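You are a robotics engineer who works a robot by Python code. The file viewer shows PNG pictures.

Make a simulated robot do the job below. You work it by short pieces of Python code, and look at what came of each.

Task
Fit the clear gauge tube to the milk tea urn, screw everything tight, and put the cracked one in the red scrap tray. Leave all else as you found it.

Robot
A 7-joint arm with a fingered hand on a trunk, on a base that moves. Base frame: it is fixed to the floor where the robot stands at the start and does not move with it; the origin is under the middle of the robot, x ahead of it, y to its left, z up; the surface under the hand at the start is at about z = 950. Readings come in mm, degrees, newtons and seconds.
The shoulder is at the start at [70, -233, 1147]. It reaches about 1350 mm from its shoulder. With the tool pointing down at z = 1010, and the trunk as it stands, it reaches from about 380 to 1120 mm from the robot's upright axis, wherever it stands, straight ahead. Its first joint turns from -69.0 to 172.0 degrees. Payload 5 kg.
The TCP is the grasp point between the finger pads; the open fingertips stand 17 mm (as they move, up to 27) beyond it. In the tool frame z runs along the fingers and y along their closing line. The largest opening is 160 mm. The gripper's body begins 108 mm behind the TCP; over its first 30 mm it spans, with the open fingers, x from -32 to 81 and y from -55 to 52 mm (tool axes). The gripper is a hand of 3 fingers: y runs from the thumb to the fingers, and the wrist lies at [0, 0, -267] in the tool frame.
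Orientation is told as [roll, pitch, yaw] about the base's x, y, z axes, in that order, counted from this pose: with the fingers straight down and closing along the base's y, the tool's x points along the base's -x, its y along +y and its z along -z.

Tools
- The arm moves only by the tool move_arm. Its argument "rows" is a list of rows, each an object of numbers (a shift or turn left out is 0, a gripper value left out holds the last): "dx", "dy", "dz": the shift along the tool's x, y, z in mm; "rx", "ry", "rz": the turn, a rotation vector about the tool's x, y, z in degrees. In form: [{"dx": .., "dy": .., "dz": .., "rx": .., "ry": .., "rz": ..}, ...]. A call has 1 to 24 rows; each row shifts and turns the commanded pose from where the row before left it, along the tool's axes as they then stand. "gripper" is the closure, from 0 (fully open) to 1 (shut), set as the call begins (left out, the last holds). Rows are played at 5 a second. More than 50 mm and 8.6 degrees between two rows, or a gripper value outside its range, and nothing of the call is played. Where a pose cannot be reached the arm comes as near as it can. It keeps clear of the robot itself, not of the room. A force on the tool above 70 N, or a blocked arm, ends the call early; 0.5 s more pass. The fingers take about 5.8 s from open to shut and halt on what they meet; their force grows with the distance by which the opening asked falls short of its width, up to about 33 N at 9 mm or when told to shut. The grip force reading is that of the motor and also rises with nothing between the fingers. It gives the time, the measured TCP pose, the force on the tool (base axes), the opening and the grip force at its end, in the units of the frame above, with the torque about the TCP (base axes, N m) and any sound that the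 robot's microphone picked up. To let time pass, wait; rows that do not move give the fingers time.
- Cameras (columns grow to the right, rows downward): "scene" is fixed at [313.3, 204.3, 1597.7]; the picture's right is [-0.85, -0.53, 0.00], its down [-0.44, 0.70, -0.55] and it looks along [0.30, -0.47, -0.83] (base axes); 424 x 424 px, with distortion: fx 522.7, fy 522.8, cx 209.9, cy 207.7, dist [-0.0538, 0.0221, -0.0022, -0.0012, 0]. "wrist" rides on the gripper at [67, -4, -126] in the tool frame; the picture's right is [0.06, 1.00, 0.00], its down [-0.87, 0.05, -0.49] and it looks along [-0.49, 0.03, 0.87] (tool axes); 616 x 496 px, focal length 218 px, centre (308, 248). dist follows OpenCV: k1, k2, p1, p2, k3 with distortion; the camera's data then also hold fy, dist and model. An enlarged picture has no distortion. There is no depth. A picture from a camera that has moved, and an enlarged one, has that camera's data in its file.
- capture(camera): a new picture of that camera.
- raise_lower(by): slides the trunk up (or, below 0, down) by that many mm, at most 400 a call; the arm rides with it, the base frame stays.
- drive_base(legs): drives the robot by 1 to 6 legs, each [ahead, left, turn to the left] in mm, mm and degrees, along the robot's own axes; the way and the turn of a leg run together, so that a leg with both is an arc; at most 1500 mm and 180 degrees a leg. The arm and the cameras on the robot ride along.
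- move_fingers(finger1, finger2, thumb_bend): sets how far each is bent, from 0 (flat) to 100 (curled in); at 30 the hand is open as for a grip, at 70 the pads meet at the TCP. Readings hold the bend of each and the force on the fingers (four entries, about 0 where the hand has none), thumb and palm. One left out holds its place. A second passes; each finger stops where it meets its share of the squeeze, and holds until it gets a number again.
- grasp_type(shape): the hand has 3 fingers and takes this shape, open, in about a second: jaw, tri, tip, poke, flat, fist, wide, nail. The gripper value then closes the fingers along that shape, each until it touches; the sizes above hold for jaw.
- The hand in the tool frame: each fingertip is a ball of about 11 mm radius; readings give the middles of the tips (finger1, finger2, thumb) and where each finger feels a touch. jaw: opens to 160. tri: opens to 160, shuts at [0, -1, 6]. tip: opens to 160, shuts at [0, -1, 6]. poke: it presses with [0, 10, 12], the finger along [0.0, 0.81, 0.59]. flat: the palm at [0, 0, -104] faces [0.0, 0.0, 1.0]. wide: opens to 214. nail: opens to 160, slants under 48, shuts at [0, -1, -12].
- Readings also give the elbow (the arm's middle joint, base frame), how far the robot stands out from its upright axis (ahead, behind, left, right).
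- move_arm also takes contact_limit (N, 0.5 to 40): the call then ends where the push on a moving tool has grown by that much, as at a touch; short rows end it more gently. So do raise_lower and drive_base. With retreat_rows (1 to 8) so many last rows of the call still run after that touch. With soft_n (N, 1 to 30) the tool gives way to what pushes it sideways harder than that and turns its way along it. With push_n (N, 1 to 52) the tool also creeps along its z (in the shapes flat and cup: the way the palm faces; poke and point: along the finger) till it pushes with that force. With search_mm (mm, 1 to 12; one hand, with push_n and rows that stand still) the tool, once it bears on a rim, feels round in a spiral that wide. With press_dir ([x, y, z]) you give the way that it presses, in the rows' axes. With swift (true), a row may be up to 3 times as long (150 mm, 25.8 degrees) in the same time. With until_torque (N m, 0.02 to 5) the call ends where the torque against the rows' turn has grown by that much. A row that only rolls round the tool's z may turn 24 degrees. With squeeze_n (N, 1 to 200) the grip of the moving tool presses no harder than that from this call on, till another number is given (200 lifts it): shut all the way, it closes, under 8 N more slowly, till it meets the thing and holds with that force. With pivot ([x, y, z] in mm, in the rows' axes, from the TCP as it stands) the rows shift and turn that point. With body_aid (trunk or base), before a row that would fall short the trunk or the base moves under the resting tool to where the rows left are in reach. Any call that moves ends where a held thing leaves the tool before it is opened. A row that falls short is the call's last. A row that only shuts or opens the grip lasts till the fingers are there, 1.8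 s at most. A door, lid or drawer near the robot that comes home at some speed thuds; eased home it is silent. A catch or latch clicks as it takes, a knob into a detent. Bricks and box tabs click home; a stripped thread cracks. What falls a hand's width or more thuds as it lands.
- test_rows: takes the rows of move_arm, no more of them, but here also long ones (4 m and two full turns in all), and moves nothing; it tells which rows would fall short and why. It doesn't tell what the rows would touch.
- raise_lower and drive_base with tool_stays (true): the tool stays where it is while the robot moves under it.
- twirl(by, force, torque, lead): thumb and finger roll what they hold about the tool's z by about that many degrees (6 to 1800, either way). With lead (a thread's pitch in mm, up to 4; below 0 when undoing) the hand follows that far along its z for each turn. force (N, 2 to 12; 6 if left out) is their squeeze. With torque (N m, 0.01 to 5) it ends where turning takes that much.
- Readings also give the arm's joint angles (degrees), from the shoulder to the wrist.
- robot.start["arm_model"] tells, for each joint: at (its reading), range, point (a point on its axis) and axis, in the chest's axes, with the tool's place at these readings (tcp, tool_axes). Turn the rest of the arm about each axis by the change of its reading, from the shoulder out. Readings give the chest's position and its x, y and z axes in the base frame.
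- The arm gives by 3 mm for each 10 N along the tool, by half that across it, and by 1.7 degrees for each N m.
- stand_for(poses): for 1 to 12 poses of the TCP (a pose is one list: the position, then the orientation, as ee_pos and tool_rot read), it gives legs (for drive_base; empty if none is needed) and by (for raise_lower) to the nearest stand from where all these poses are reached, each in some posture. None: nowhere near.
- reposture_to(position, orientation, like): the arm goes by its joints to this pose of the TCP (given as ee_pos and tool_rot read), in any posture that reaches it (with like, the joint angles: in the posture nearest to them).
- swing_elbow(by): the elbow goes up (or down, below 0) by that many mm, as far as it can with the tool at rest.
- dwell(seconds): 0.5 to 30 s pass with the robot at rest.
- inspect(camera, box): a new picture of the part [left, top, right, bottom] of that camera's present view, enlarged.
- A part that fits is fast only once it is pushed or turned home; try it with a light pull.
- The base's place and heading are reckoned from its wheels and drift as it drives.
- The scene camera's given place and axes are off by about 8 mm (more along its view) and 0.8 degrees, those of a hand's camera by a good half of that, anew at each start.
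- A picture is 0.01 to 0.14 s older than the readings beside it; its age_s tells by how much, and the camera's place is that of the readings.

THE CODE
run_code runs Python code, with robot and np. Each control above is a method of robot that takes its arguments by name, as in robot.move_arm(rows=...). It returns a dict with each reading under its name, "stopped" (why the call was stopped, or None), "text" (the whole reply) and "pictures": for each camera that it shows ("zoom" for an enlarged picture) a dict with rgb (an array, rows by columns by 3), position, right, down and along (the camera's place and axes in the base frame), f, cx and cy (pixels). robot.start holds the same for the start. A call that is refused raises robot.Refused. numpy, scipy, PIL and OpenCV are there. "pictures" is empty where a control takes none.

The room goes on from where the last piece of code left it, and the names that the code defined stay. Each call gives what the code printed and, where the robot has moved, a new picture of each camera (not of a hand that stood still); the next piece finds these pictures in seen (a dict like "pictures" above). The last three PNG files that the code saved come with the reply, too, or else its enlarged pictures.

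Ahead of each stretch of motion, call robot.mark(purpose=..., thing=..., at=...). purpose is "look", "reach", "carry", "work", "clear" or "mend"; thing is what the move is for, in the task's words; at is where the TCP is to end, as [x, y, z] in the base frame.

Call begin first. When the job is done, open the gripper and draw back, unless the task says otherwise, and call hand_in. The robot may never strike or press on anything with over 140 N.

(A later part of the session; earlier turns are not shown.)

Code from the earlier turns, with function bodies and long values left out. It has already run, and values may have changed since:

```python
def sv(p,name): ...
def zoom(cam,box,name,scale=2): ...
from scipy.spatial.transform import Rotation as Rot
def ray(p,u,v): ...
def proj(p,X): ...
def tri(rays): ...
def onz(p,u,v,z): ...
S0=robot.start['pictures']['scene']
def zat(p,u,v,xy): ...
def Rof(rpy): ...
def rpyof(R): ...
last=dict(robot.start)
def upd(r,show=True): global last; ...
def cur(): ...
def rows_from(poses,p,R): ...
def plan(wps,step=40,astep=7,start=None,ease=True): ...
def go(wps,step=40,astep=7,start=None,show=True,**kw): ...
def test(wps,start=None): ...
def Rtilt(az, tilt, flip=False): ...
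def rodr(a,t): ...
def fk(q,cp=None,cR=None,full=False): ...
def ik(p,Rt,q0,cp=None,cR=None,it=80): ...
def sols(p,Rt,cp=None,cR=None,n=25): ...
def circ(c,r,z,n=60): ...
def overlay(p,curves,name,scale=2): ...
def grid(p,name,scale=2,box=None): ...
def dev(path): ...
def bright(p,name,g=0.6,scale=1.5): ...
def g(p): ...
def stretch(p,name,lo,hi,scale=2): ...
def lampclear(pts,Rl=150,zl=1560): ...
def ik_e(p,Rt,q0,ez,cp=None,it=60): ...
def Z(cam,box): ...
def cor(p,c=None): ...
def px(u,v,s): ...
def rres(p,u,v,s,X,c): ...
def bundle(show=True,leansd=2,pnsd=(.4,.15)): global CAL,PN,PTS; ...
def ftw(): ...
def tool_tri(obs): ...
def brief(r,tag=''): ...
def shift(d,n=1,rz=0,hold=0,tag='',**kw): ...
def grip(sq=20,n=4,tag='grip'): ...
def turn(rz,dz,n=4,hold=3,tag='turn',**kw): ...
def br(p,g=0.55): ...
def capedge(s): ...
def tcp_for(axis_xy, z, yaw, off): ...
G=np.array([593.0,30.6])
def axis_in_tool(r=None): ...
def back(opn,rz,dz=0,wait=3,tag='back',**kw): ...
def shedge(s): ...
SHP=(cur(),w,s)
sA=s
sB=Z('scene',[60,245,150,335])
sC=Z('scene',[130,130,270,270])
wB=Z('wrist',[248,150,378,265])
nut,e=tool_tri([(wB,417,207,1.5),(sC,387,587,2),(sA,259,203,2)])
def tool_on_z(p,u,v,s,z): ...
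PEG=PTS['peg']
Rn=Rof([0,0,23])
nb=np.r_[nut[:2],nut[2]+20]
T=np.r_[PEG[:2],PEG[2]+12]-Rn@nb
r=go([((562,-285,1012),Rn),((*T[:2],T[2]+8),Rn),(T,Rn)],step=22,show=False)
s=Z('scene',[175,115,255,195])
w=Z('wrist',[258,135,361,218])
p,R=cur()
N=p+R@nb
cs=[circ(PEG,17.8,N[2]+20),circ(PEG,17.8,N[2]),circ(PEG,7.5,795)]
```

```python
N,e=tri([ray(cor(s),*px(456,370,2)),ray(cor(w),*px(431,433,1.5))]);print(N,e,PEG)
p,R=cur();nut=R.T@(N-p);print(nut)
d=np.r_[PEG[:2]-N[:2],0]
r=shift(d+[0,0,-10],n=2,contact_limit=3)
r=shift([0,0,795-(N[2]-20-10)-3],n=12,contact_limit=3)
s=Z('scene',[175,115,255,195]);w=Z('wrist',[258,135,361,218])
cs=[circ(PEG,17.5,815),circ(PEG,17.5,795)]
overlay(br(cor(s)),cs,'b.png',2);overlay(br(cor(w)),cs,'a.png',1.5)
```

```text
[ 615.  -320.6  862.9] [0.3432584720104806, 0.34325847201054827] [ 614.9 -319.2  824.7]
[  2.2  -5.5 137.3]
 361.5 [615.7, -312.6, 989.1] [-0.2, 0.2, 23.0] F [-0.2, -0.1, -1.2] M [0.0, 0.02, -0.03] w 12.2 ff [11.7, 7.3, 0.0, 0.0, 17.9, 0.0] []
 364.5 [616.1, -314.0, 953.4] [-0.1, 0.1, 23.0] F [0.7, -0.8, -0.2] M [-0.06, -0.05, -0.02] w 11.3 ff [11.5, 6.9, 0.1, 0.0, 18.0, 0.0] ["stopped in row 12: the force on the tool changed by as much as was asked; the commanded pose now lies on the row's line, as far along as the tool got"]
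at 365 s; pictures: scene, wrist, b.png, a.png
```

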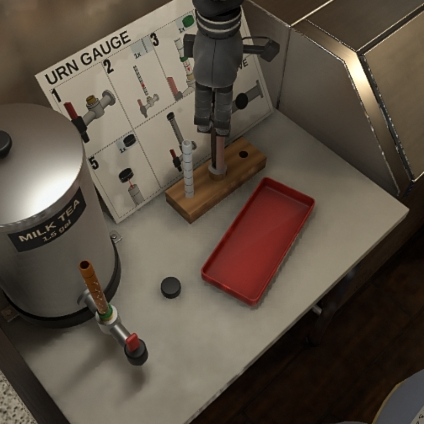

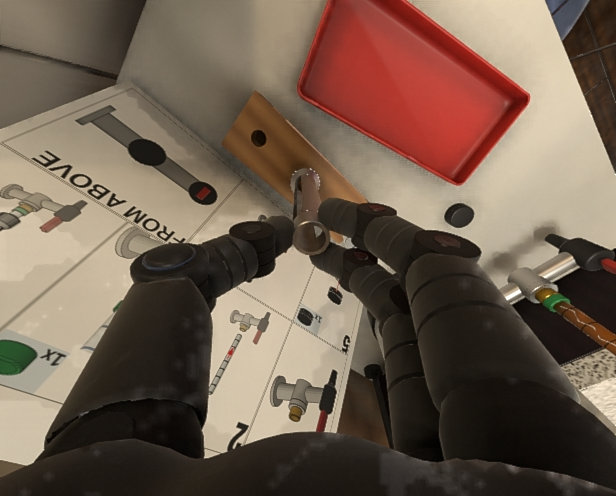

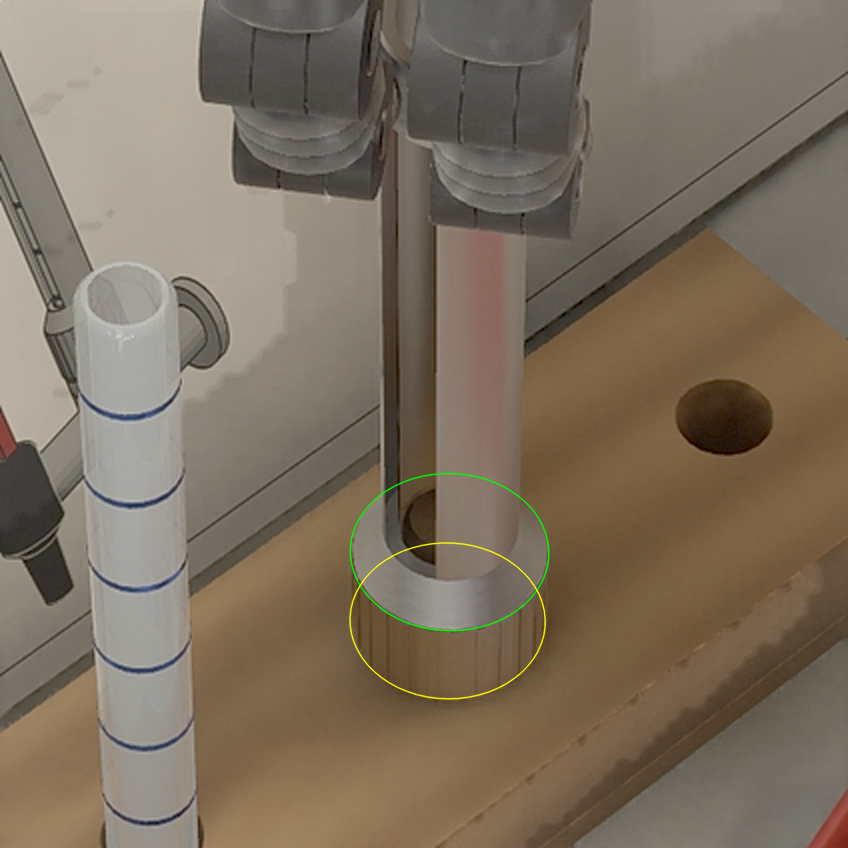

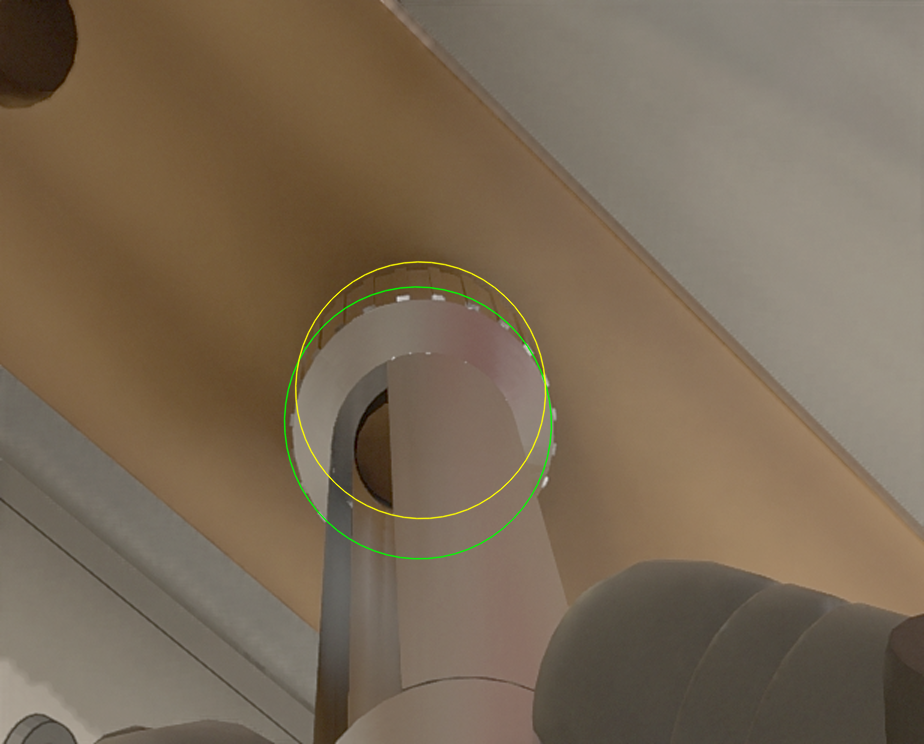

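```python
robot.mark(purpose='clear',thing='gauge shield',at=[616,-318,1010])
p,R=cur()
r=shift(-4*R[:,1],n=2,hold=3,gripper=0.77,tag='open')
r=shift([0,0,50],n=3,tag='up')
s=Z('scene',[170,90,270,190]);w=Z('wrist',[258,150,361,233])
cs=[circ(PEG,12,957.5),circ(PEG,17.5,795)]
overlay(br(cor(s)),cs,'b.png',1.5);overlay(br(cor(w)),cs,'a.png',1)
seq=[('now',cur()),('pre',((520,-45,975),Rtilt(222,90))),('old',((593,30,975),Rtilt(222,90))),('oldup',((593,30,1025),Rtilt(222,90))),('tray',((480,-200,780),Rtilt(268,0))),('pre2',((560,-218,900),Rtilt(158,90))),('new',((633,-251,900),Rtilt(158,90))),('newup',((633,-251,950),Rtilt(158,90))),('mid',((560,-110,1020),Rtilt(200,90)))]
for b,tz in [(0,1250),(0,1350),(0,1450),(-200,1050),(-200,1250)]:
    print(b,tz);cp=np.array([5+b,-4,tz])
    for nme,(pp,RR) in seq:
        so=sols(pp,RR,cp,n=8)
        print('  ',nme,[(q.round().astype(int).tolist(),round(m),fk(q,cp,None,True)[2][3].round().tolist()) for q,m in so[:2]])
```

```text
open 365.8 [617.4, -316.9, 952.7] [0.1, 0.1, 22.9] F [-0.5, 0.9, 0.4] M [-0.01, 0.01, 0.02] w 38.6 ff [0.1, 0.0, 0.1, 0.0, 0.0, 0.0] ['mean force: [0.3, 0.17, 0.23]']
up 366.9 [615.2, -317.0, 1001.6] [-0.1, 0.0, 23.1] F [0.2, -0.3, 0.0] M [0.02, 0.03, 0.0] w 37.7 ff [0.0, 0.0, 0.0, 0.0, 0.0, 0.1] []
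0 1250
   now [([-39, 135, 35, 126, -59, 19, 47], 12, [359.0, -608.0, 1553.0]), ([130, 52, -128, 125, -73, 16, 45], 11, [371.0, -654.0, 1469.0])]
   pre []
   old [([31, 50, -77, 141, 32, -29, 120], 3, [277.0, -640.0, 925.0]), ([5, 39, -42, 141, 5, -29, 120], 3, [137.0, -566.0, 804.0])]
   oldup []
   tray []
   pre2 [([-23, 5, -32, 140, 54, -11, 63], 4, [-118.0, -261.0, 722.0])]
   new [([-15, 7, -26, 135, 53, -18, 67], 9, [-40.0, -286.0, 702.0])]
   newup [([-13, 4, -26, 140, 54, -22, 60], 4, [-17.0, -257.0, 696.0])]
   mid []
0 1350
   now [([118, 53, -125, 124, -70, 6, 44], 14, [403.0, -661.0, 1499.0]), ([-49, 136, 33, 125, -54, 10, 47], 11, [409.0, -604.0, 1604.0])]
   pre [([9, 59, -69, 139, 32, -10, 115], 5, [135.0, -692.0, 1035.0]), ([-21, 41, -26, 139, 0, -9, 113], 5, [-50.0, -584.0, 931.0])]
   old [([18, 48, -69, 133, 28, -18, 117], 11, [206.0, -623.0, 971.0]), ([-7, 32, -33, 133, -1, -17, 112], 11, [41.0, -513.0, 865.0])]
   oldup [([20, 48, -68, 137, 27, -23, 118], 7, [221.0, -627.0, 981.0]), ([2, 39, -43, 137, 7, -23, 116], 7, [113.0, -567.0, 902.0])]
   tray []
   pre2 [([-25, 8, -30, 130, 53, -3, 76], 14, [-139.0, -293.0, 833.0])]
   new [([-18, 10, -26, 126, 51, -10, 79], 18, [-71.0, -309.0, 812.0])]
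   newup [([-16, 11, -29, 131, 55, -14, 74], 13, [-47.0, -322.0, 809.0])]
   mid [([-21, 34, -29, 144, 22, -22, 99], 0, [-66.0, -530.0, 895.0]), ([169, 136, 135, 144, 38, -22, 98], 0, [18.0, -602.0, 932.0])]
0 1450
   now [([105, 53, -123, 121, -68, -3, 42], 16, [426.0, -662.0, 1524.0]), ([-58, 139, 30, 122, -47, 2, 46], 8, [458.0, -586.0, 1653.0])]
   pre [([-7, 51, -53, 128, 22, 0, 113], 16, [47.0, -647.0, 1074.0]), ([-22, 38, -28, 129, 1, 1, 109], 15, [-68.0, -564.0, 1021.0])]
   old [([14, 46, -71, 123, 30, -8, 117], 21, [184.0, -606.0, 1048.0]), ([-9, 33, -38, 123, 3, -6, 109], 21, [28.0, -516.0, 969.0])]
   oldup [([19, 48, -75, 128, 32, -13, 117], 16, [214.0, -621.0, 1071.0]), ([-2, 39, -46, 128, 11, -11, 113], 16, [82.0, -561.0, 996.0])]
   tray [([-11, 11, -15, 124, 21, -112, -1], 3, [4.0, -328.0, 901.0])]
   pre2 [([-26, 9, -29, 118, 52, 3, 86], 26, [-142.0, -297.0, 935.0])]
   new [([-19, 10, -26, 114, 50, -2, 88], 30, [-79.0, -313.0, 915.0])]
   newup [([-19, 10, -26, 120, 50, -6, 84], 24, [-77.0, -313.0, 915.0])]
   mid [([-13, 44, -48, 134, 39, -11, 102], 10, [4.0, -600.0, 1032.0])]
-200 1050
   now []
   pre [([37, 51, -35, 138, -20, -32, 164], 6, [119.0, -651.0, 770.0]), ([58, 61, -65, 138, -1, -32, 165], 6, [138.0, -704.0, 905.0])]
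   old [([32, 24, -20, 128, -40, -37, 152], 16, [180.0, -443.0, 631.0])]
   oldup [([38, 22, -18, 129, -48, -40, 160], 12, [222.0, -429.0, 657.0])]
   tray []
   pre2 [([13, -7, -24, 135, 65, -36, 38], 9, [34.0, -151.0, 518.0]), ([79, 48, -92, 136, -29, -113, -146], 2, [270.0, -621.0, 973.0])]
   new [([19, -1, -21, 127, 61, -41, 49], 17, [86.0, -212.0, 531.0])]
   newup [([24, -4, -19, 128, 64, -43, 40], 16, [128.0, -177.0, 552.0]), ([76, 50, -80, 129, -38, -103, -147], 12, [252.0, -636.0, 967.0])]
   mid [([-56, 131, 36, 140, 42, -59, 171], 1, [210.0, -636.0, 1245.0])]
-200 1250
   now [([122, 39, -128, 96, -70, 23, 30], 14, [273.0, -557.0, 1473.0]), ([127, -21, 137, 98, 54, 30, 85], 2, [316.0, -53.0, 1549.0])]
   pre [([19, 49, -43, 130, 2, -19, 137], 14, [21.0, -640.0, 895.0])]
   old [([16, 26, -27, 121, -18, -23, 129], 23, [42.0, -463.0, 768.0])]
   oldup [([21, 29, -30, 124, -18, -27, 135], 20, [82.0, -490.0, 798.0]), ([39, 44, -58, 124, 4, -26, 144], 20, [154.0, -600.0, 934.0])]
   tray [([99, 40, -117, 113, -68, -2, 163], 9, [324.0, -561.0, 1303.0])]
   pre2 [([-1, 5, -27, 123, 54, -22, 69], 21, [-103.0, -260.0, 690.0])]
   new [([6, 8, -25, 116, 52, -26, 75], 28, [-37.0, -295.0, 699.0])]
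   newup [([8, 7, -24, 119, 53, -30, 70], 25, [-14.0, -283.0, 702.0]), ([86, 42, -115, 120, -41, -108, -115], 7, [313.0, -577.0, 1203.0])]
   mid []
at 367 s; pictures: scene, wrist, b.png, a.png
```

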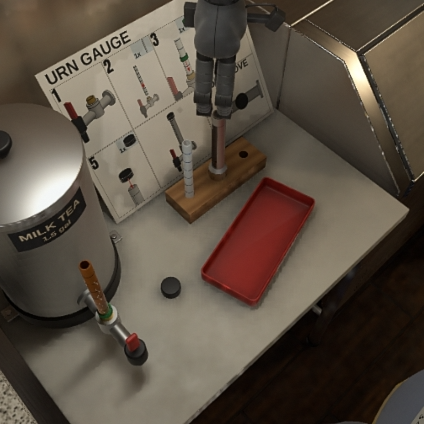

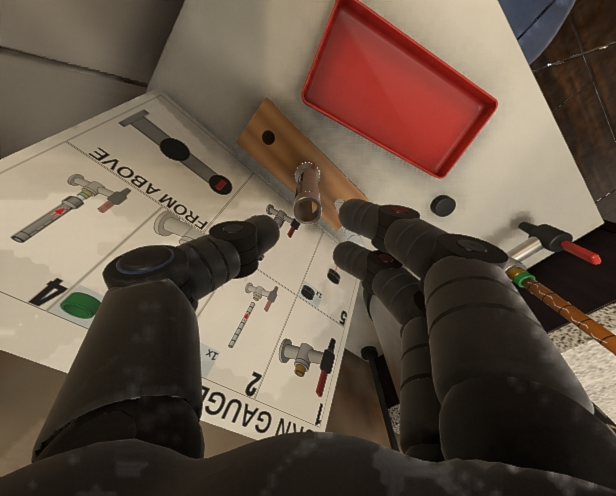

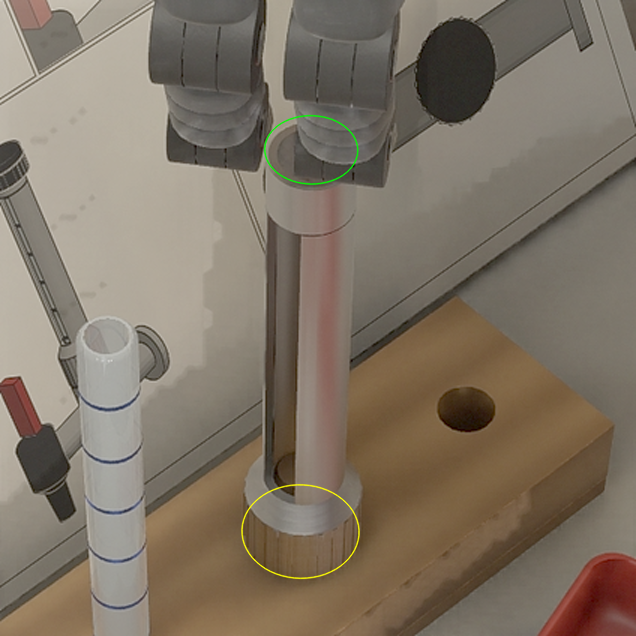

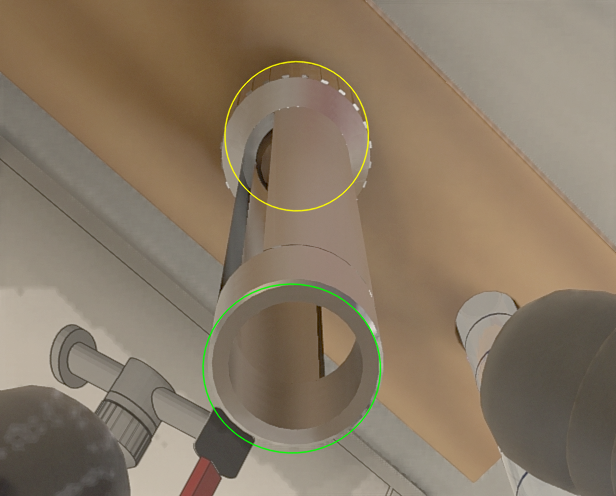

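```python
UC=(PTS['boltL'][:2]+PTS['boltR'][:2])/2
for nme,(u,v) in dict(a=(201,275),b=(257,306),c=(316,200),d=(266,176)).items(): print('tray',onz(cor(S0),u,v,783))
print('ice',onz(cor(S0),292,26,950),onz(cor(S0),345,50,950),onz(cor(S0),400,195,790))
def caps(a,b,r1,r2,n=5): return [np.r_[np.array(a)*(1-t)+np.array(b)*t,r1*(1-t)+r2*t] for t in np.linspace(0,1,n)]
def hand(w=38):
    y=w/2+11;S=[]
    for x in (15,-15):
        S+=caps((x,40,-110),(x,50+y/3,-54),16,17)+caps((x,50+y/3,-54),(x,y+17,-14),15,14)+caps((x,y+17,-14),(x,y,6),13,11)
    S+=caps((0,-35,-130),(0,-52-y/3,-59),22,21)+caps((0,-52-y/3,-59),(0,-y-11,-17),18,15)+caps((0,-y-11,-17),(0,-y,5),14,11)
    S+=caps((0,-22,-138),(0,25,-138),37,37,3)+caps((0,0,-160),(0,0,-267),45,52)+caps((35,0,-135),(67,-4,-132),12,22,3)
    return np.array(S)
def dcyl(X,c,r,zt): return np.hypot(np.maximum(np.linalg.norm(X[:,:2]-c,axis=1)-r,0),np.maximum(X[:,2]-zt,0))
def dice(X):
    a=(X[:,:2]-[505,-590])@np.array([0.267,0.964]);return np.hypot(np.maximum(a,0),np.maximum(X[:,2]-950,0))
def clear(p,R,w=38,skip=()):
    S=hand(w);X=S[:,:3]@R.T+p;rr=S[:,3]
    D=dict(urn=dcyl(X,UC,97,1092),tap=dcyl(X,PTS['handle'][:2],12,894),shield=dcyl(X,PEG[:2],12,958),new=dcyl(X,PTS['tube'][:2],7,940),ice=dice(X),gauge=dcyl(X,G,7,1015))
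    return {k:int((v-rr).min()) for k,v in D.items() if k not in skip and (v-rr).min()<60}
U=np.array([-15,29.4,0]);U/=np.linalg.norm(U);V=np.array([U[1],-U[0],0]);PC=np.array([-8,-0.5,5.5])
def pinch_pose(X,yaw,t):
    R=Rof([0,0,yaw])@Rot.from_rotvec(-U*np.radians(t)).as_matrix();return np.array(X,float)-R@PC,R
R=pinch_pose((0,0,0),0,45)[1];print('down in tool',R.T@[0,0,-1.]*100)
qn=np.array(last['joint angles'])
print('grasp')
for t in (45,55,-50):
    for yaw in ((0,20,40,60,80) if t>0 else (-120,-100,-80)):
        p,R=pinch_pose((*G,965),yaw,t);q,e,m=ik(p,R,[140,20,-115,120,-60,0,108-15-yaw]);print(t,yaw,q.round(),round(e),round(m),fk(q,None,None,True)[2][3].round(),clear(p,R))
print('tray')
for t,yaw in [(-45,-63),(-35,-63),(-35,-45),(-45,-45),(-45,117),(-35,117),(-35,100),(40,-63),(40,117)]:
    p,R=pinch_pose((485,-255,776),yaw,t);q,e,m=ik(p,R,[130,40,-115,130,-60,0,80-yaw]);print(t,yaw,q.round(),round(e),round(m),fk(q,None,None,True)[2][3:5].round().tolist(),clear(p,R))
```

```text
tray [ 528.5 -128.8  783. ]
tray [ 420.2 -130.7  783. ]
tray [ 431.3 -373.8  783. ]
tray [ 537.3 -372.3  783. ]
ice [ 620.8 -594.7  950. ] [ 506.9 -586.7  950. ] [ 301.3 -464.3  790. ]
down in tool [63.  32.1 70.7]
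grasp
45 0 [ 155.   -2. -114.  130.  -71.   14.  119.] 0 13 [ 322. -170. 1505.] {'urn': 43, 'tap': 50, 'gauge': 11}
45 20 [ 152.    7. -112.  138.  -68.    1.  105.] 0 6 [ 344. -264. 1496.] {'urn': 35, 'tap': 44, 'gauge': 11}
45 40 [ 147.   20. -109.  142.  -64.   -9.   83.] 0 2 [ 377. -387. 1450.] {'urn': 25, 'tap': 40, 'gauge': 11}
45 60 [ 137.   35. -104.  143.  -57.  -11.   53.] 0 1 [ 406. -519. 1352.] {'urn': 16, 'tap': 41, 'gauge': 11}
45 80 [125.  46. -96. 140. -51.  -2.  22.] 0 4 [ 413. -606. 1244.] {'urn': 0, 'tap': 45, 'gauge': 11}
55 0 [ 157.  -10. -115.  133.  -74.    9.  126.] 0 10 [ 299. -101. 1503.] {'urn': 42, 'tap': 49, 'gauge': 7}
55 20 [ 155.   -0. -114.  142.  -71.   -8.  115.] 0 2 [ 321. -191. 1507.] {'urn': 36, 'tap': 39, 'gauge': 7}
55 40 [ 149.   14. -113.  144.  -65.  -22.   93.] 39 0 [ 367. -336. 1472.] {'urn': 26, 'tap': 34, 'gauge': 7}
55 60 [ 135.   36. -105.  144.  -57.  -25.   55.] 49 0 [ 413. -527. 1337.] {'urn': 17, 'tap': 34, 'gauge': 7}
55 80 [118.  51. -93. 144. -47. -13.  18.] 0 0 [ 409. -640. 1187.] {'urn': 6, 'tap': 38, 'gauge': 7}
-50 -120 [ 139.   34. -107.  144.  -54.  -16.  172.] 324 0 [ 396. -510. 1368.] {'urn': 6, 'gauge': 9}
-50 -100 [119.  47. -89. 141. -53.  -7. 172.] 158 0 [ 431. -613. 1204.] {'urn': 0, 'gauge': 9}
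-50 -80 [101.  50. -72. 134. -55.   8. 172.] 23 0 [ 447. -639. 1090.] {'urn': -15, 'gauge': 9}
tray
-45 -63 [ 90.  86. -84. 137. -55.  31. 126.] 0 7 [[142.0, -788.0, 1011.0], [439.0, -484.0, 1046.0]] {'shield': 52}
-35 -63 [106.  81. -95. 139. -63.  26. 131.] 0 5 [[189.0, -779.0, 1036.0], [443.0, -440.0, 1081.0]] {'shield': 57}
-35 -45 [ 114.   75. -105.  134.  -65.   35.  113.] 0 10 [[235.0, -764.0, 1068.0], [494.0, -426.0, 1086.0]] {'shield': 42}
-45 -45 [104.  79. -98. 131. -61.  41. 109.] 0 13 [[210.0, -774.0, 1034.0], [504.0, -467.0, 1054.0]] {'shield': 36}
-45 117 [ 137.    4. -137.  139.  -74.   25.  -12.] 0 5 [[471.0, -243.0, 1400.0], [450.0, -14.0, 1041.0]] {}
-35 117 [ 139.   14. -135.  140.  -72.   22.  -15.] 0 4 [[454.0, -339.0, 1401.0], [453.0, -61.0, 1079.0]] {}
-35 100 [ 137.   16. -136.  135.  -73.   31.   -7.] 0 9 [[462.0, -360.0, 1387.0], [499.0, -68.0, 1079.0]] {'new': 54}
40 -63 [ 137.    8. -135.  140.  -73.   24.  169.] 0 3 [[473.0, -278.0, 1395.0], [445.0, -27.0, 1052.0]] {}
40 117 [ 96.  84. -88. 137. -60.  28. -54.] 0 7 [[161.0, -785.0, 1017.0], [448.0, -473.0, 1056.0]] {'shield': 48}
at 367 s; pictures: none, as the robot has not moved
```

```python
def pathclear(wps,w=38,skip=(),start=None):
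    _,ps=plan(wps,15,4,start);o={}
    for p,R in ps:
        for k,v in clear(p,R,w,skip).items(): o[k]=min(v,o.get(k,99))
    return o
TG=48
hdir=np.array([np.cos(np.radians(153)),np.sin(np.radians(153))])
pre=pinch_pose((*(G+40*hdir),980),0,TG);gp=pinch_pose((*G,955),0,TG)
wps=[pinch_pose((565,-200,1015),15,12),pinch_pose((535,-20,1000),3,38),pinch_pose((*(G+62*hdir),992),0,TG-2),pre]
print(pathclear(wps),pathclear([gp],start=pre))
trayp=pinch_pose((478,-235,776),108,TG-90)
rr=test(wps+[gp,pinch_pose((*G,1005),0,TG),pinch_pose((540,-80,1000),25,25),pinch_pose((500,-170,930),70,-15),pinch_pose((478,-235,850),108,TG-90),trayp])
print('old tube',onz(cor(sB),*px(234,184,2),1013.5),zat(cor(sB),*px(234,184,2),G))
if 'every row' in rr['text']:
    robot.mark(purpose='reach',thing='cracked gauge tube',at=[float(x) for x in gp[0]])
    r=go(wps,step=25,astep=5,show=False);brief(r);print(r['elbow'])
    s=Z('scene',[40,230,160,350]);w=Z('wrist',[188,60,428,330])
    cs=[circ(G,7,1013.5),circ(G,11,873.5),circ(G,11,863),circ(G,17,852),circ(G,7,955)]
    overlay(br(cor(s)),cs,'b.png',2);overlay(br(cor(w)),cs,'a.png',1.8)
```

```text
{'shield': 29, 'new': 50, 'gauge': 28, 'tap': 52} {'tap': 42, 'gauge': 10, 'urn': 43}
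every row is in reach
fingertips at the last pose, as now bent (base frame): [[460.0, -257.0, 800.0], [450.0, -235.0, 782.0], [510.0, -234.0, 775.0]]
old tube [ 593.8   30.1 1013.5] [ 593.    30.5 1015.1]
 370.9 [549.7, 48.5, 981.6] [-26.6, -41.2, 10.0] F [1.3, -0.5, 0.4] M [0.05, 0.01, 0.02] w 37.7 ff [0.0, 0.0, 0.0, 0.0, 0.1, 0.1] []
[288.7, -143.9, 1518.5]
at 371 s; pictures: scene, wrist, b.png, a.png
```

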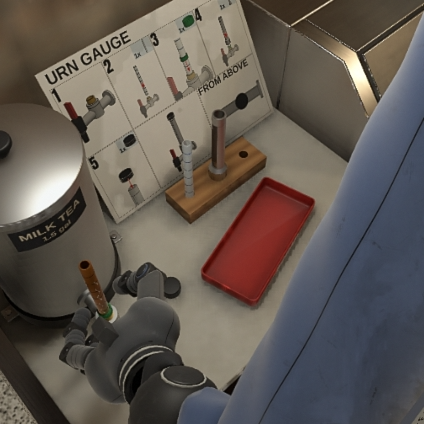

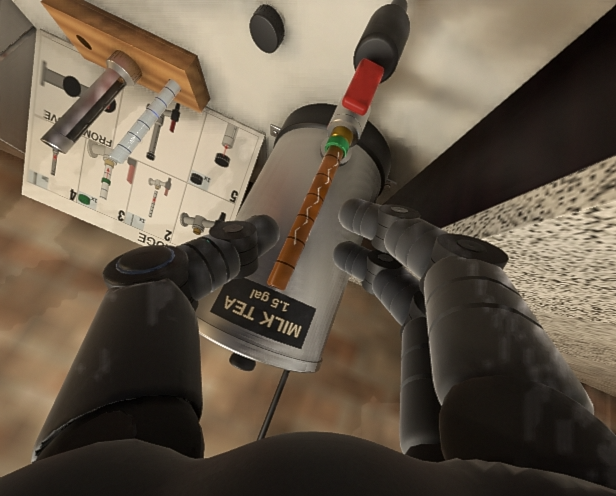

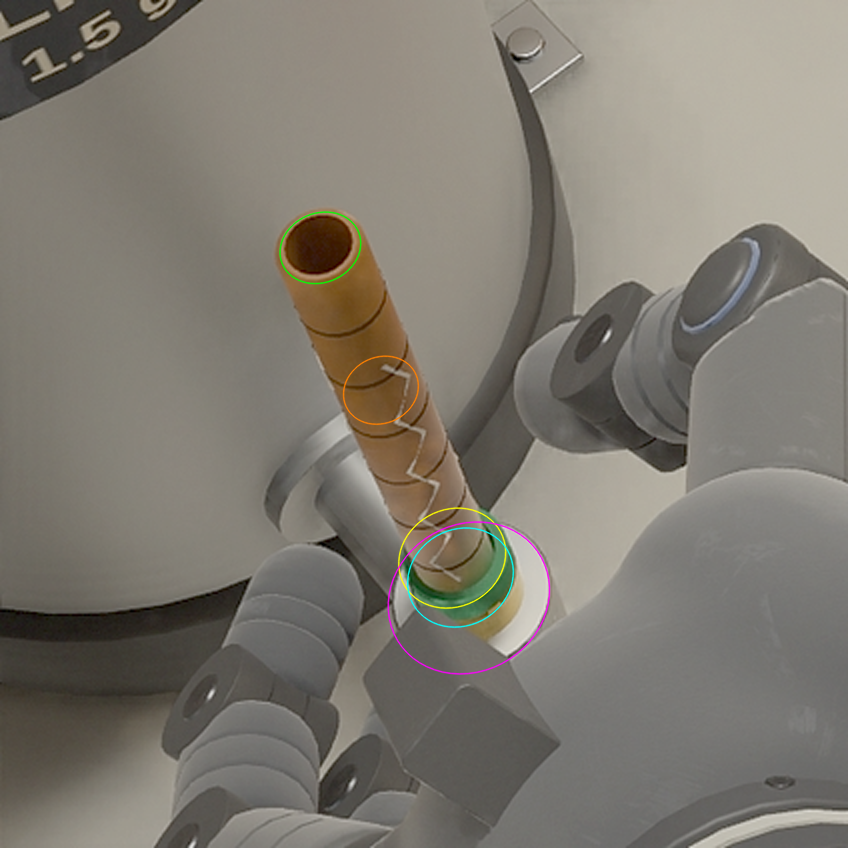

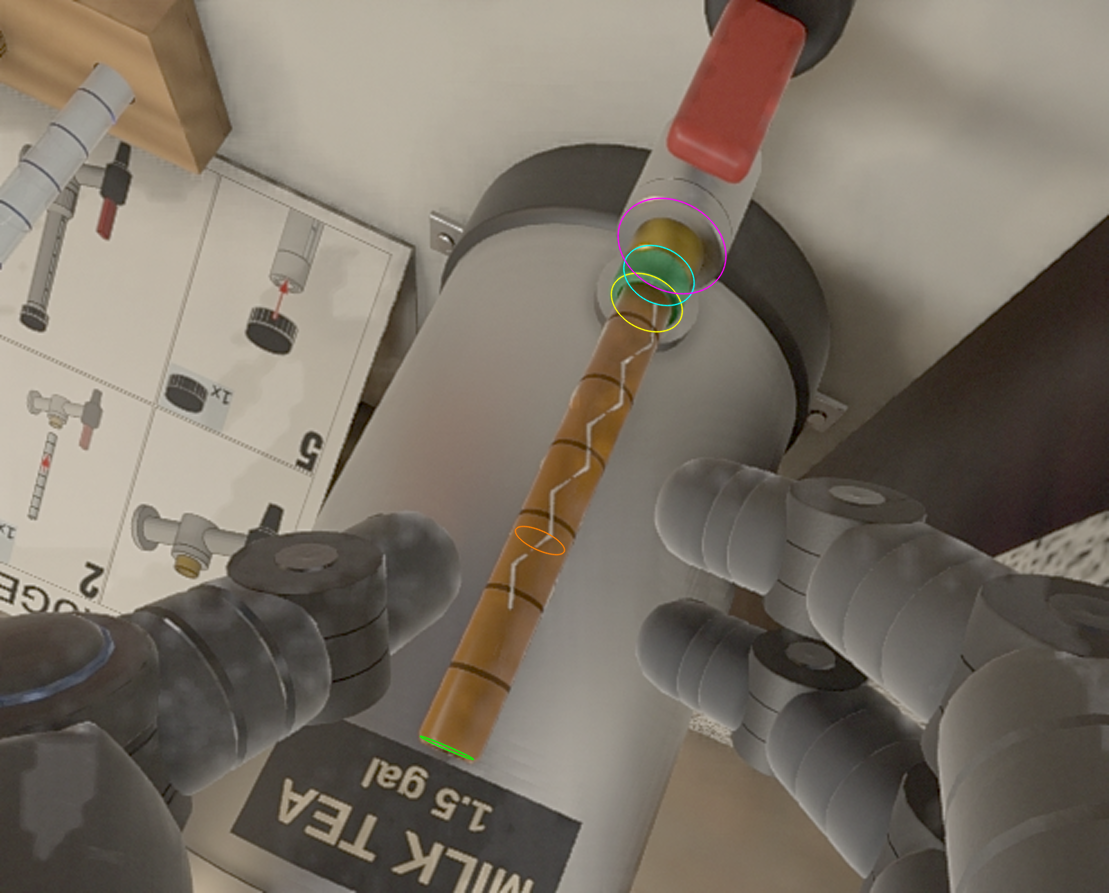

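```python
wSide=w;sSide=s
r=go([gp],step=12,contact_limit=3,squeeze_n=10,show=False);brief(r)
p,R=cur();print('pinch point',p+R@PC,r['bend'])
assert not r['stopped']
r=brief(robot.move_fingers(finger2=74,thumb_bend=74),'pinch');print(r['bend'],r['fingertips'],r.get('touch'))
s=Z('scene',[40,230,160,350]);w=Z('wrist',[208,90,428,330]);bright(s,'b.png',0.6,2);bright(w,'a.png')
```

```text
373.2 [584.0, 33.7, 953.7] [-26.5, -41.6, 9.9] F [0.5, -0.4, 0.0] M [0.02, -0.01, -0.01] w 37.7 ff [0.0, 0.0, 0.1, 0.0, 0.0, 0.0] []
pinch point [593.5  32.4 955.5] [61.0, 61.0, 60.0]
pinch 374.5 [583.6, 33.8, 954.1] [-26.5, -41.7, 10.1] F [0.4, 0.5, 1.5] M [0.0, -0.01, -0.04] w 29.7 ff [0.0, 3.1, 0.0, 0.1, 3.6, 0.0] ['mean force: [-0.05, -0.09, 0.2]']
[61.0, 67.0, 68.0] [[15.0, 28.8, 6.2], [-15.3, 17.5, 4.4], [-0.2, -13.0, 3.6]] [None, [-13.4, 8.9, 5.9], [-4.7, -4.6, 4.8]]
at 374 s; pictures: scene, wrist, b.png, a.png
```

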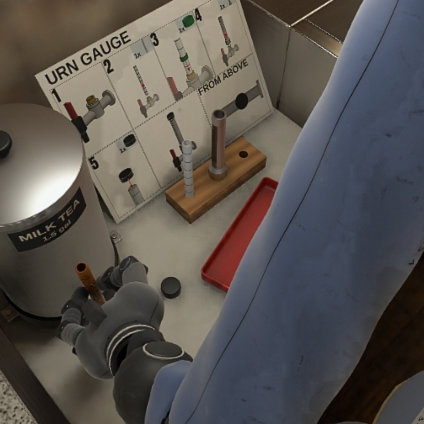

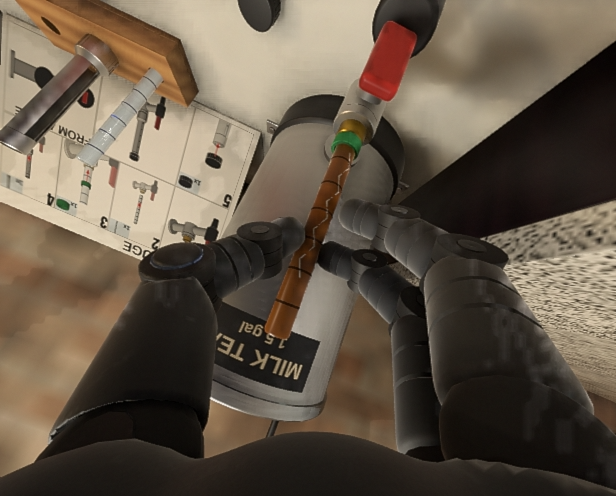

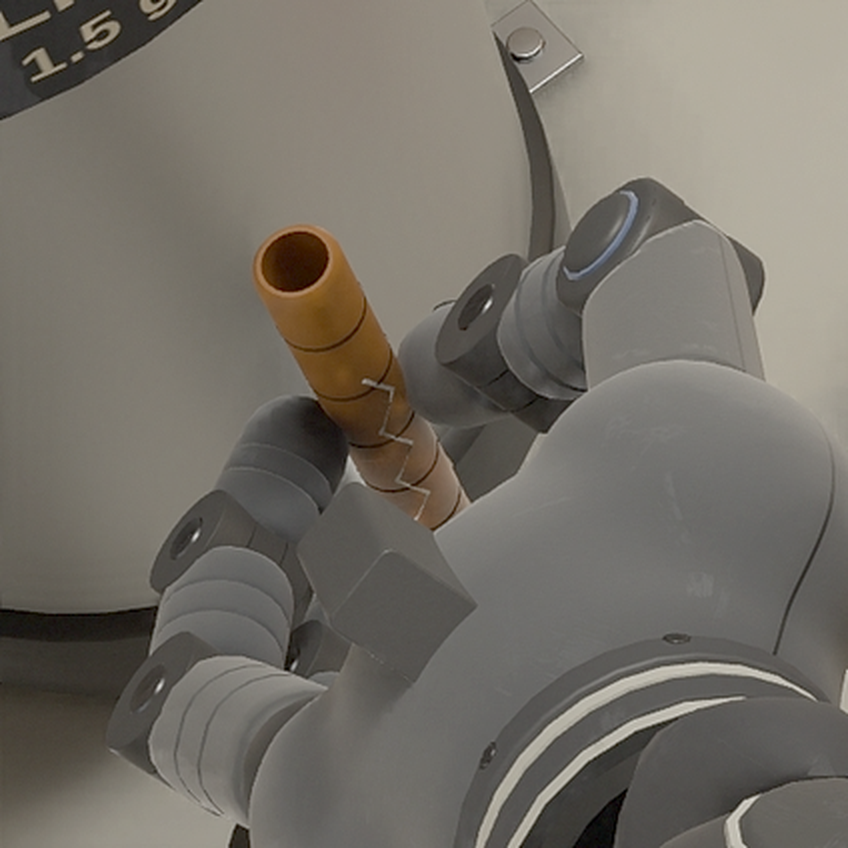

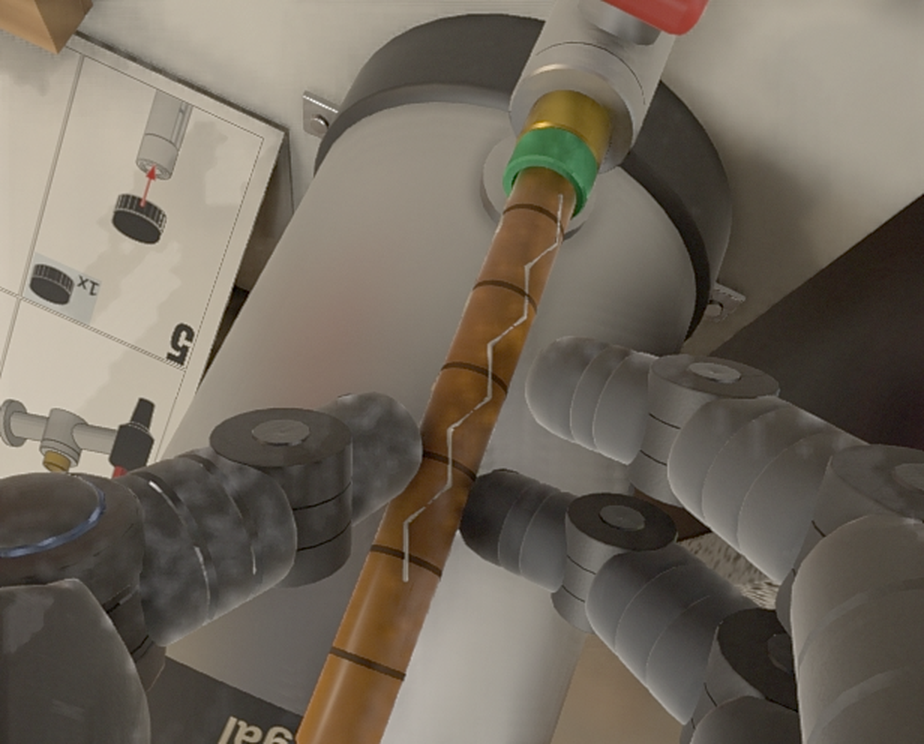

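```python
top=onz(cor(s),*px(297,260,2),1015);d=(G-top[:2])*0.65;print(top,d)
robot.mark(purpose='carry',thing='cracked gauge tube',at=[float(x) for x in trayp[0]])
r=shift(np.r_[d,1],n=2,contact_limit=3)
r=shift([0,0,12],n=6,contact_limit=4,tag='lift');print(r['fingertips'],r.get('touch'))
s=Z('scene',[40,230,160,350]);w=Z('wrist',[258,95,398,275]);overlay(br(cor(s)),[circ(G,7.5,1028)],'b.png',1.5);bright(w,'a.png')
```

```text
[ 594.    35.1 1015. ] [-0.7 -2.9]
 375.2 [583.5, 31.1, 955.4] [-26.5, -41.7, 10.1] F [0.0, 0.4, 1.1] M [0.01, 0.03, 0.02] w 28.1 ff [0.0, 5.1, 0.0, 0.0, 5.2, 0.0] []
lift 376.7 [583.0, 28.6, 966.3] [-26.5, -41.6, 10.1] F [0.4, 0.4, 0.0] M [0.0, 0.0, 0.0] w 27.9 ff [0.1, 5.2, 0.1, 0.1, 5.1, 0.1] []
[[15.0, 28.8, 6.2], [-14.9, 19.1, 4.9], [-0.2, -10.8, 5.1]] [None, [-13.4, 11.5, 6.1], [-5.4, -3.5, 6.1]]
at 377 s; pictures: scene, wrist, b.png, a.png
```

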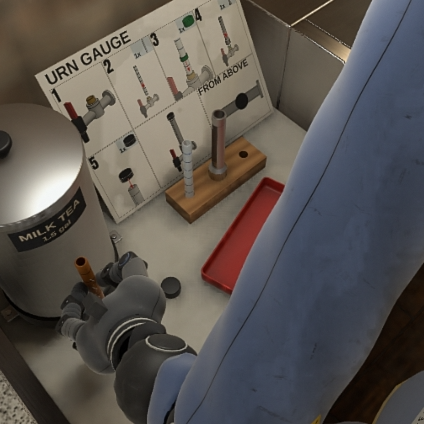

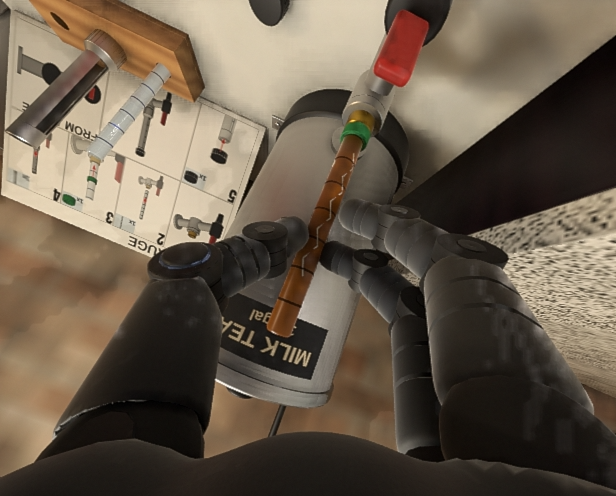

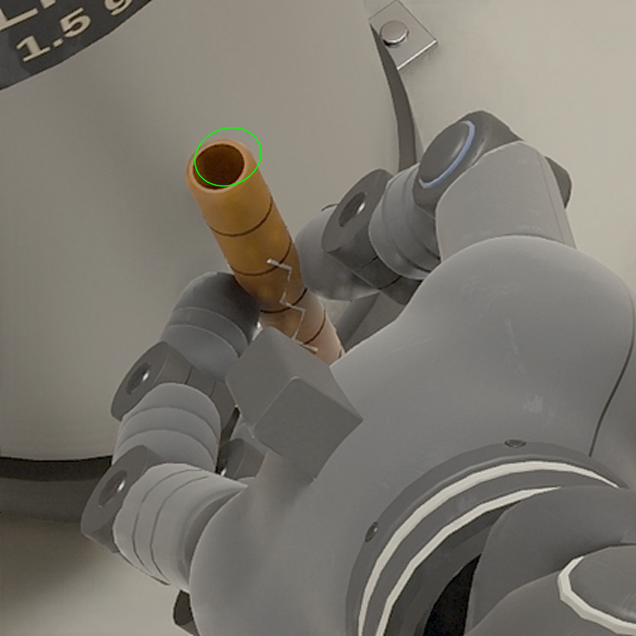

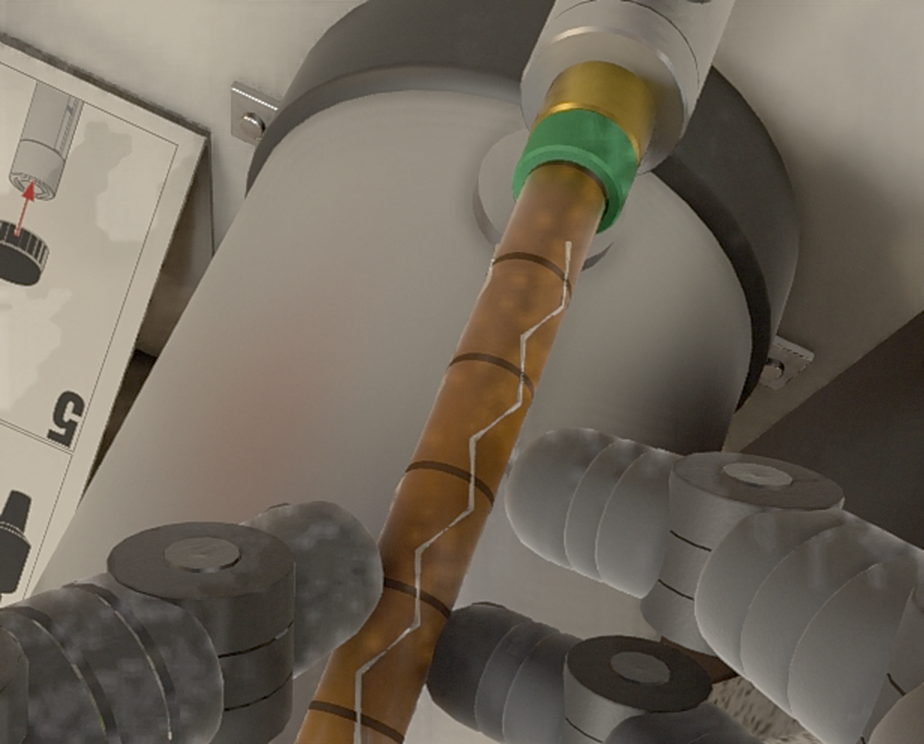

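```python
r=shift([0,0,10],n=5,contact_limit=4,tag='lift');w1_=Z('wrist',[310,75,413,158])
def green(p):
    a=p['rgb'].astype(int);m=(a[...,1]>a[...,0]*1.3+4)&(a[...,1]>a[...,2]*1.15);v,u=np.nonzero(m);return u.mean(),v.mean(),len(u)
u,v,n_=green(w1_);print(onz(cor(w1_),u,v,867));u,v,n_=green(w);print(onz(cor(w),u,v,867))
overlay(br(cor(w1_)),[circ(G,11,863),circ(G,17,852)],'a.png',1.5)
```

```text
lift 378.2 [581.9, 30.5, 976.2] [-26.5, -41.7, 10.0] F [0.6, -0.1, -0.2] M [-0.04, 0.02, 0.01] w 27.8 ff [0.0, 5.1, 0.0, 0.0, 5.0, 0.0] []
[587.8  31.3 867. ]
[590.3  32.5 867. ]
at 378 s; pictures: scene, wrist, a.png
```

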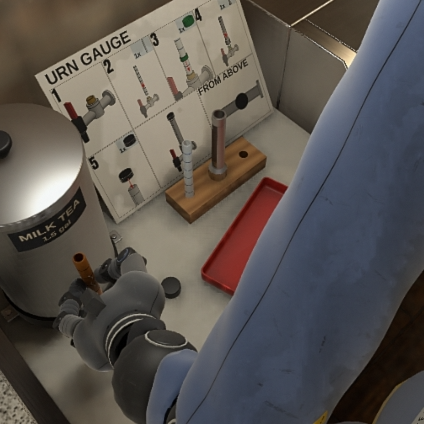

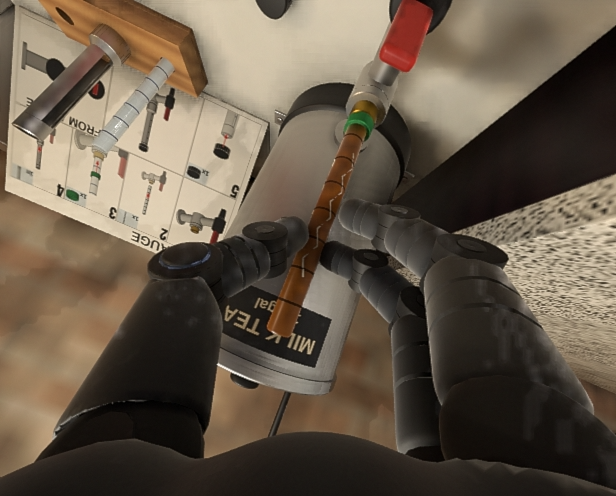

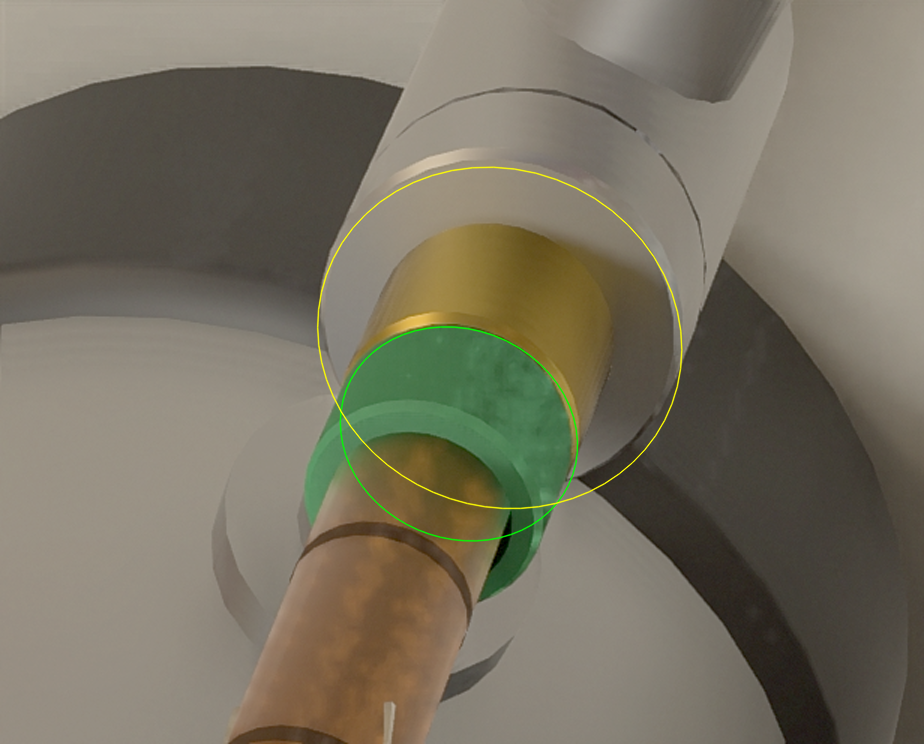

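```python
r=shift([0,0.5,22],n=8,contact_limit=4,tag='lift');w2_=Z('wrist',[310,55,413,138])
overlay(br(cor(w2_)),[circ(G,11,863),circ(G,17,852)],'a.png',1.5);print(r['fingertips'],r.get('touch'))
s2_=Z('scene',[40,210,160,330]);w3_=Z('wrist',[208,90,428,345])
```

```text
lift 380.1 [583.0, 29.5, 997.4] [-26.5, -41.7, 10.1] F [-0.1, 0.4, -0.3] M [0.01, -0.01, -0.02] w 27.8 ff [0.1, 5.1, 0.0, 0.0, 5.1, 0.0] []
[[15.0, 28.8, 6.2], [-14.9, 19.1, 4.9], [-0.2, -10.8, 5.1]] [None, [-13.4, 11.0, 6.2], [-4.8, -2.3, 6.8]]
at 380 s; pictures: scene, wrist, a.png
```

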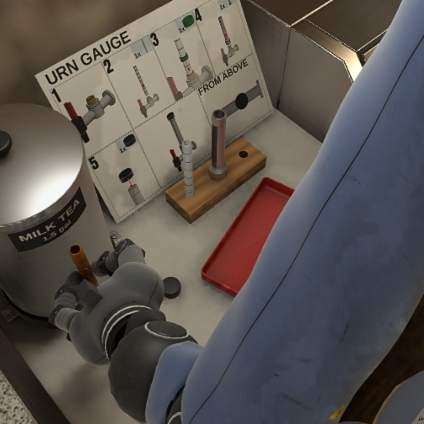

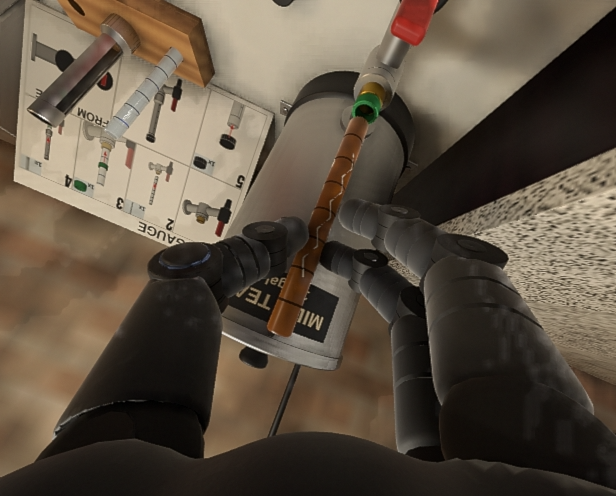

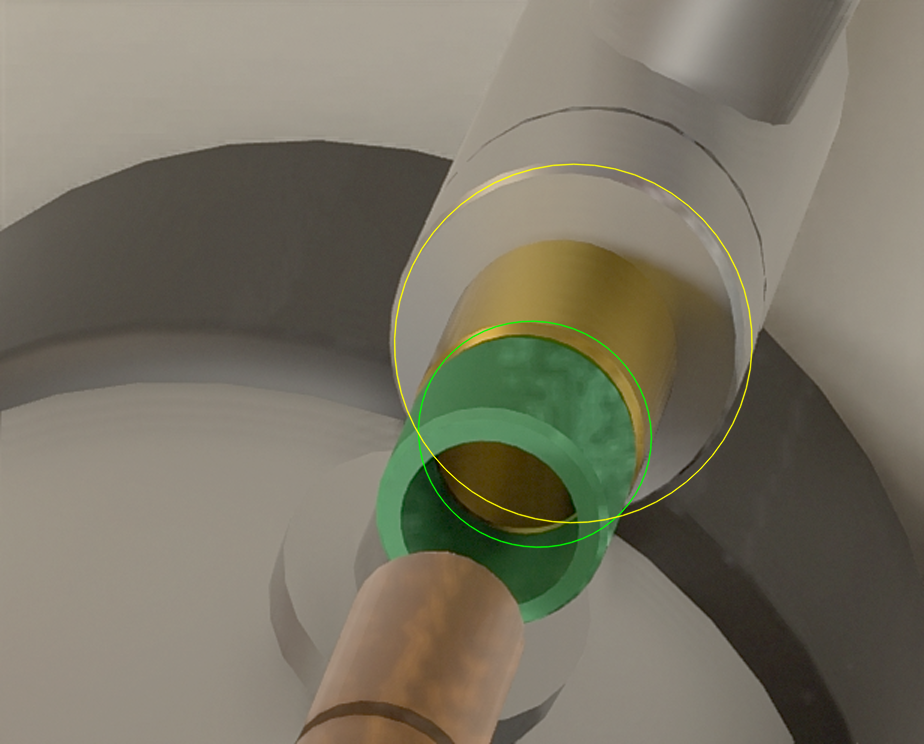

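```python
OUT=(cur(),w2_)
TR=np.array([[528.5,-128.8],[420.2,-130.7],[431.3,-373.8],[537.3,-372.3]]);RIM=np.vstack([np.linspace(TR[i],TR[(i+1)%4],60) for i in range(4)]);RIM=np.c_[RIM,np.full(len(RIM),783)]
def trayclear(p,R,w=10):
    S=hand(w);X=S[:,:3]@R.T+p;return round((np.linalg.norm(X[:,None]-RIM[None],axis=2)-S[:,3:4]).min()-3),round((X[:,2]-S[:,3]).min())
trayp=pinch_pose((477,-225,776),112,TG-88);print(trayclear(*trayp),trayclear(*trayp,30),clear(*trayp))
wps=[pinch_pose((590,24,1010),0,TG),pinch_pose((545,-70,1000),22,28),pinch_pose((500,-170,930),70,-12),pinch_pose((477,-225,850),112,TG-88),pinch_pose((477,-225,810),112,TG-88)]
rr=test(wps+[trayp]);print(pathclear(wps,skip=('gauge',)))
assert 'every row' in rr['text']
rows,ps=plan(wps,25,7.5);print(len(rows))
def play(rows,**kw):
    k=int(np.ceil(len(rows)/24));n=int(np.ceil(len(rows)/k))
    for i in range(k):
        r=brief(robot.move_arm(rows=rows[i*n:(i+1)*n],**kw))
        if r['stopped']: break
    return r
r=play(rows);print(r['elbow'],r['joint angles'],r['fingertips'])
```

```text
(2, 765) (-4, 763) {}
every row is in reach
fingertips at the last pose, as now bent (base frame): [[459.0, -250.0, 799.0], [457.0, -225.0, 779.0], [490.0, -228.0, 779.0]]
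{'urn': 42}
23
 385.1 [480.5, -228.3, 820.6] [21.2, 35.3, 118.9] F [0.6, -0.2, 0.2] M [-0.01, -0.02, -0.02] w 27.8 ff [0.0, 5.1, 0.1, 0.0, 5.1, 0.0] []
[439.6, -275.4, 1427.4] [141.5, 7.0, -132.4, 137.6, -73.4, 32.9, -10.9] [[15.0, 28.8, 6.2], [-14.9, 19.1, 4.9], [-0.2, -10.8, 5.1]]
at 385 s; pictures: scene, wrist
```

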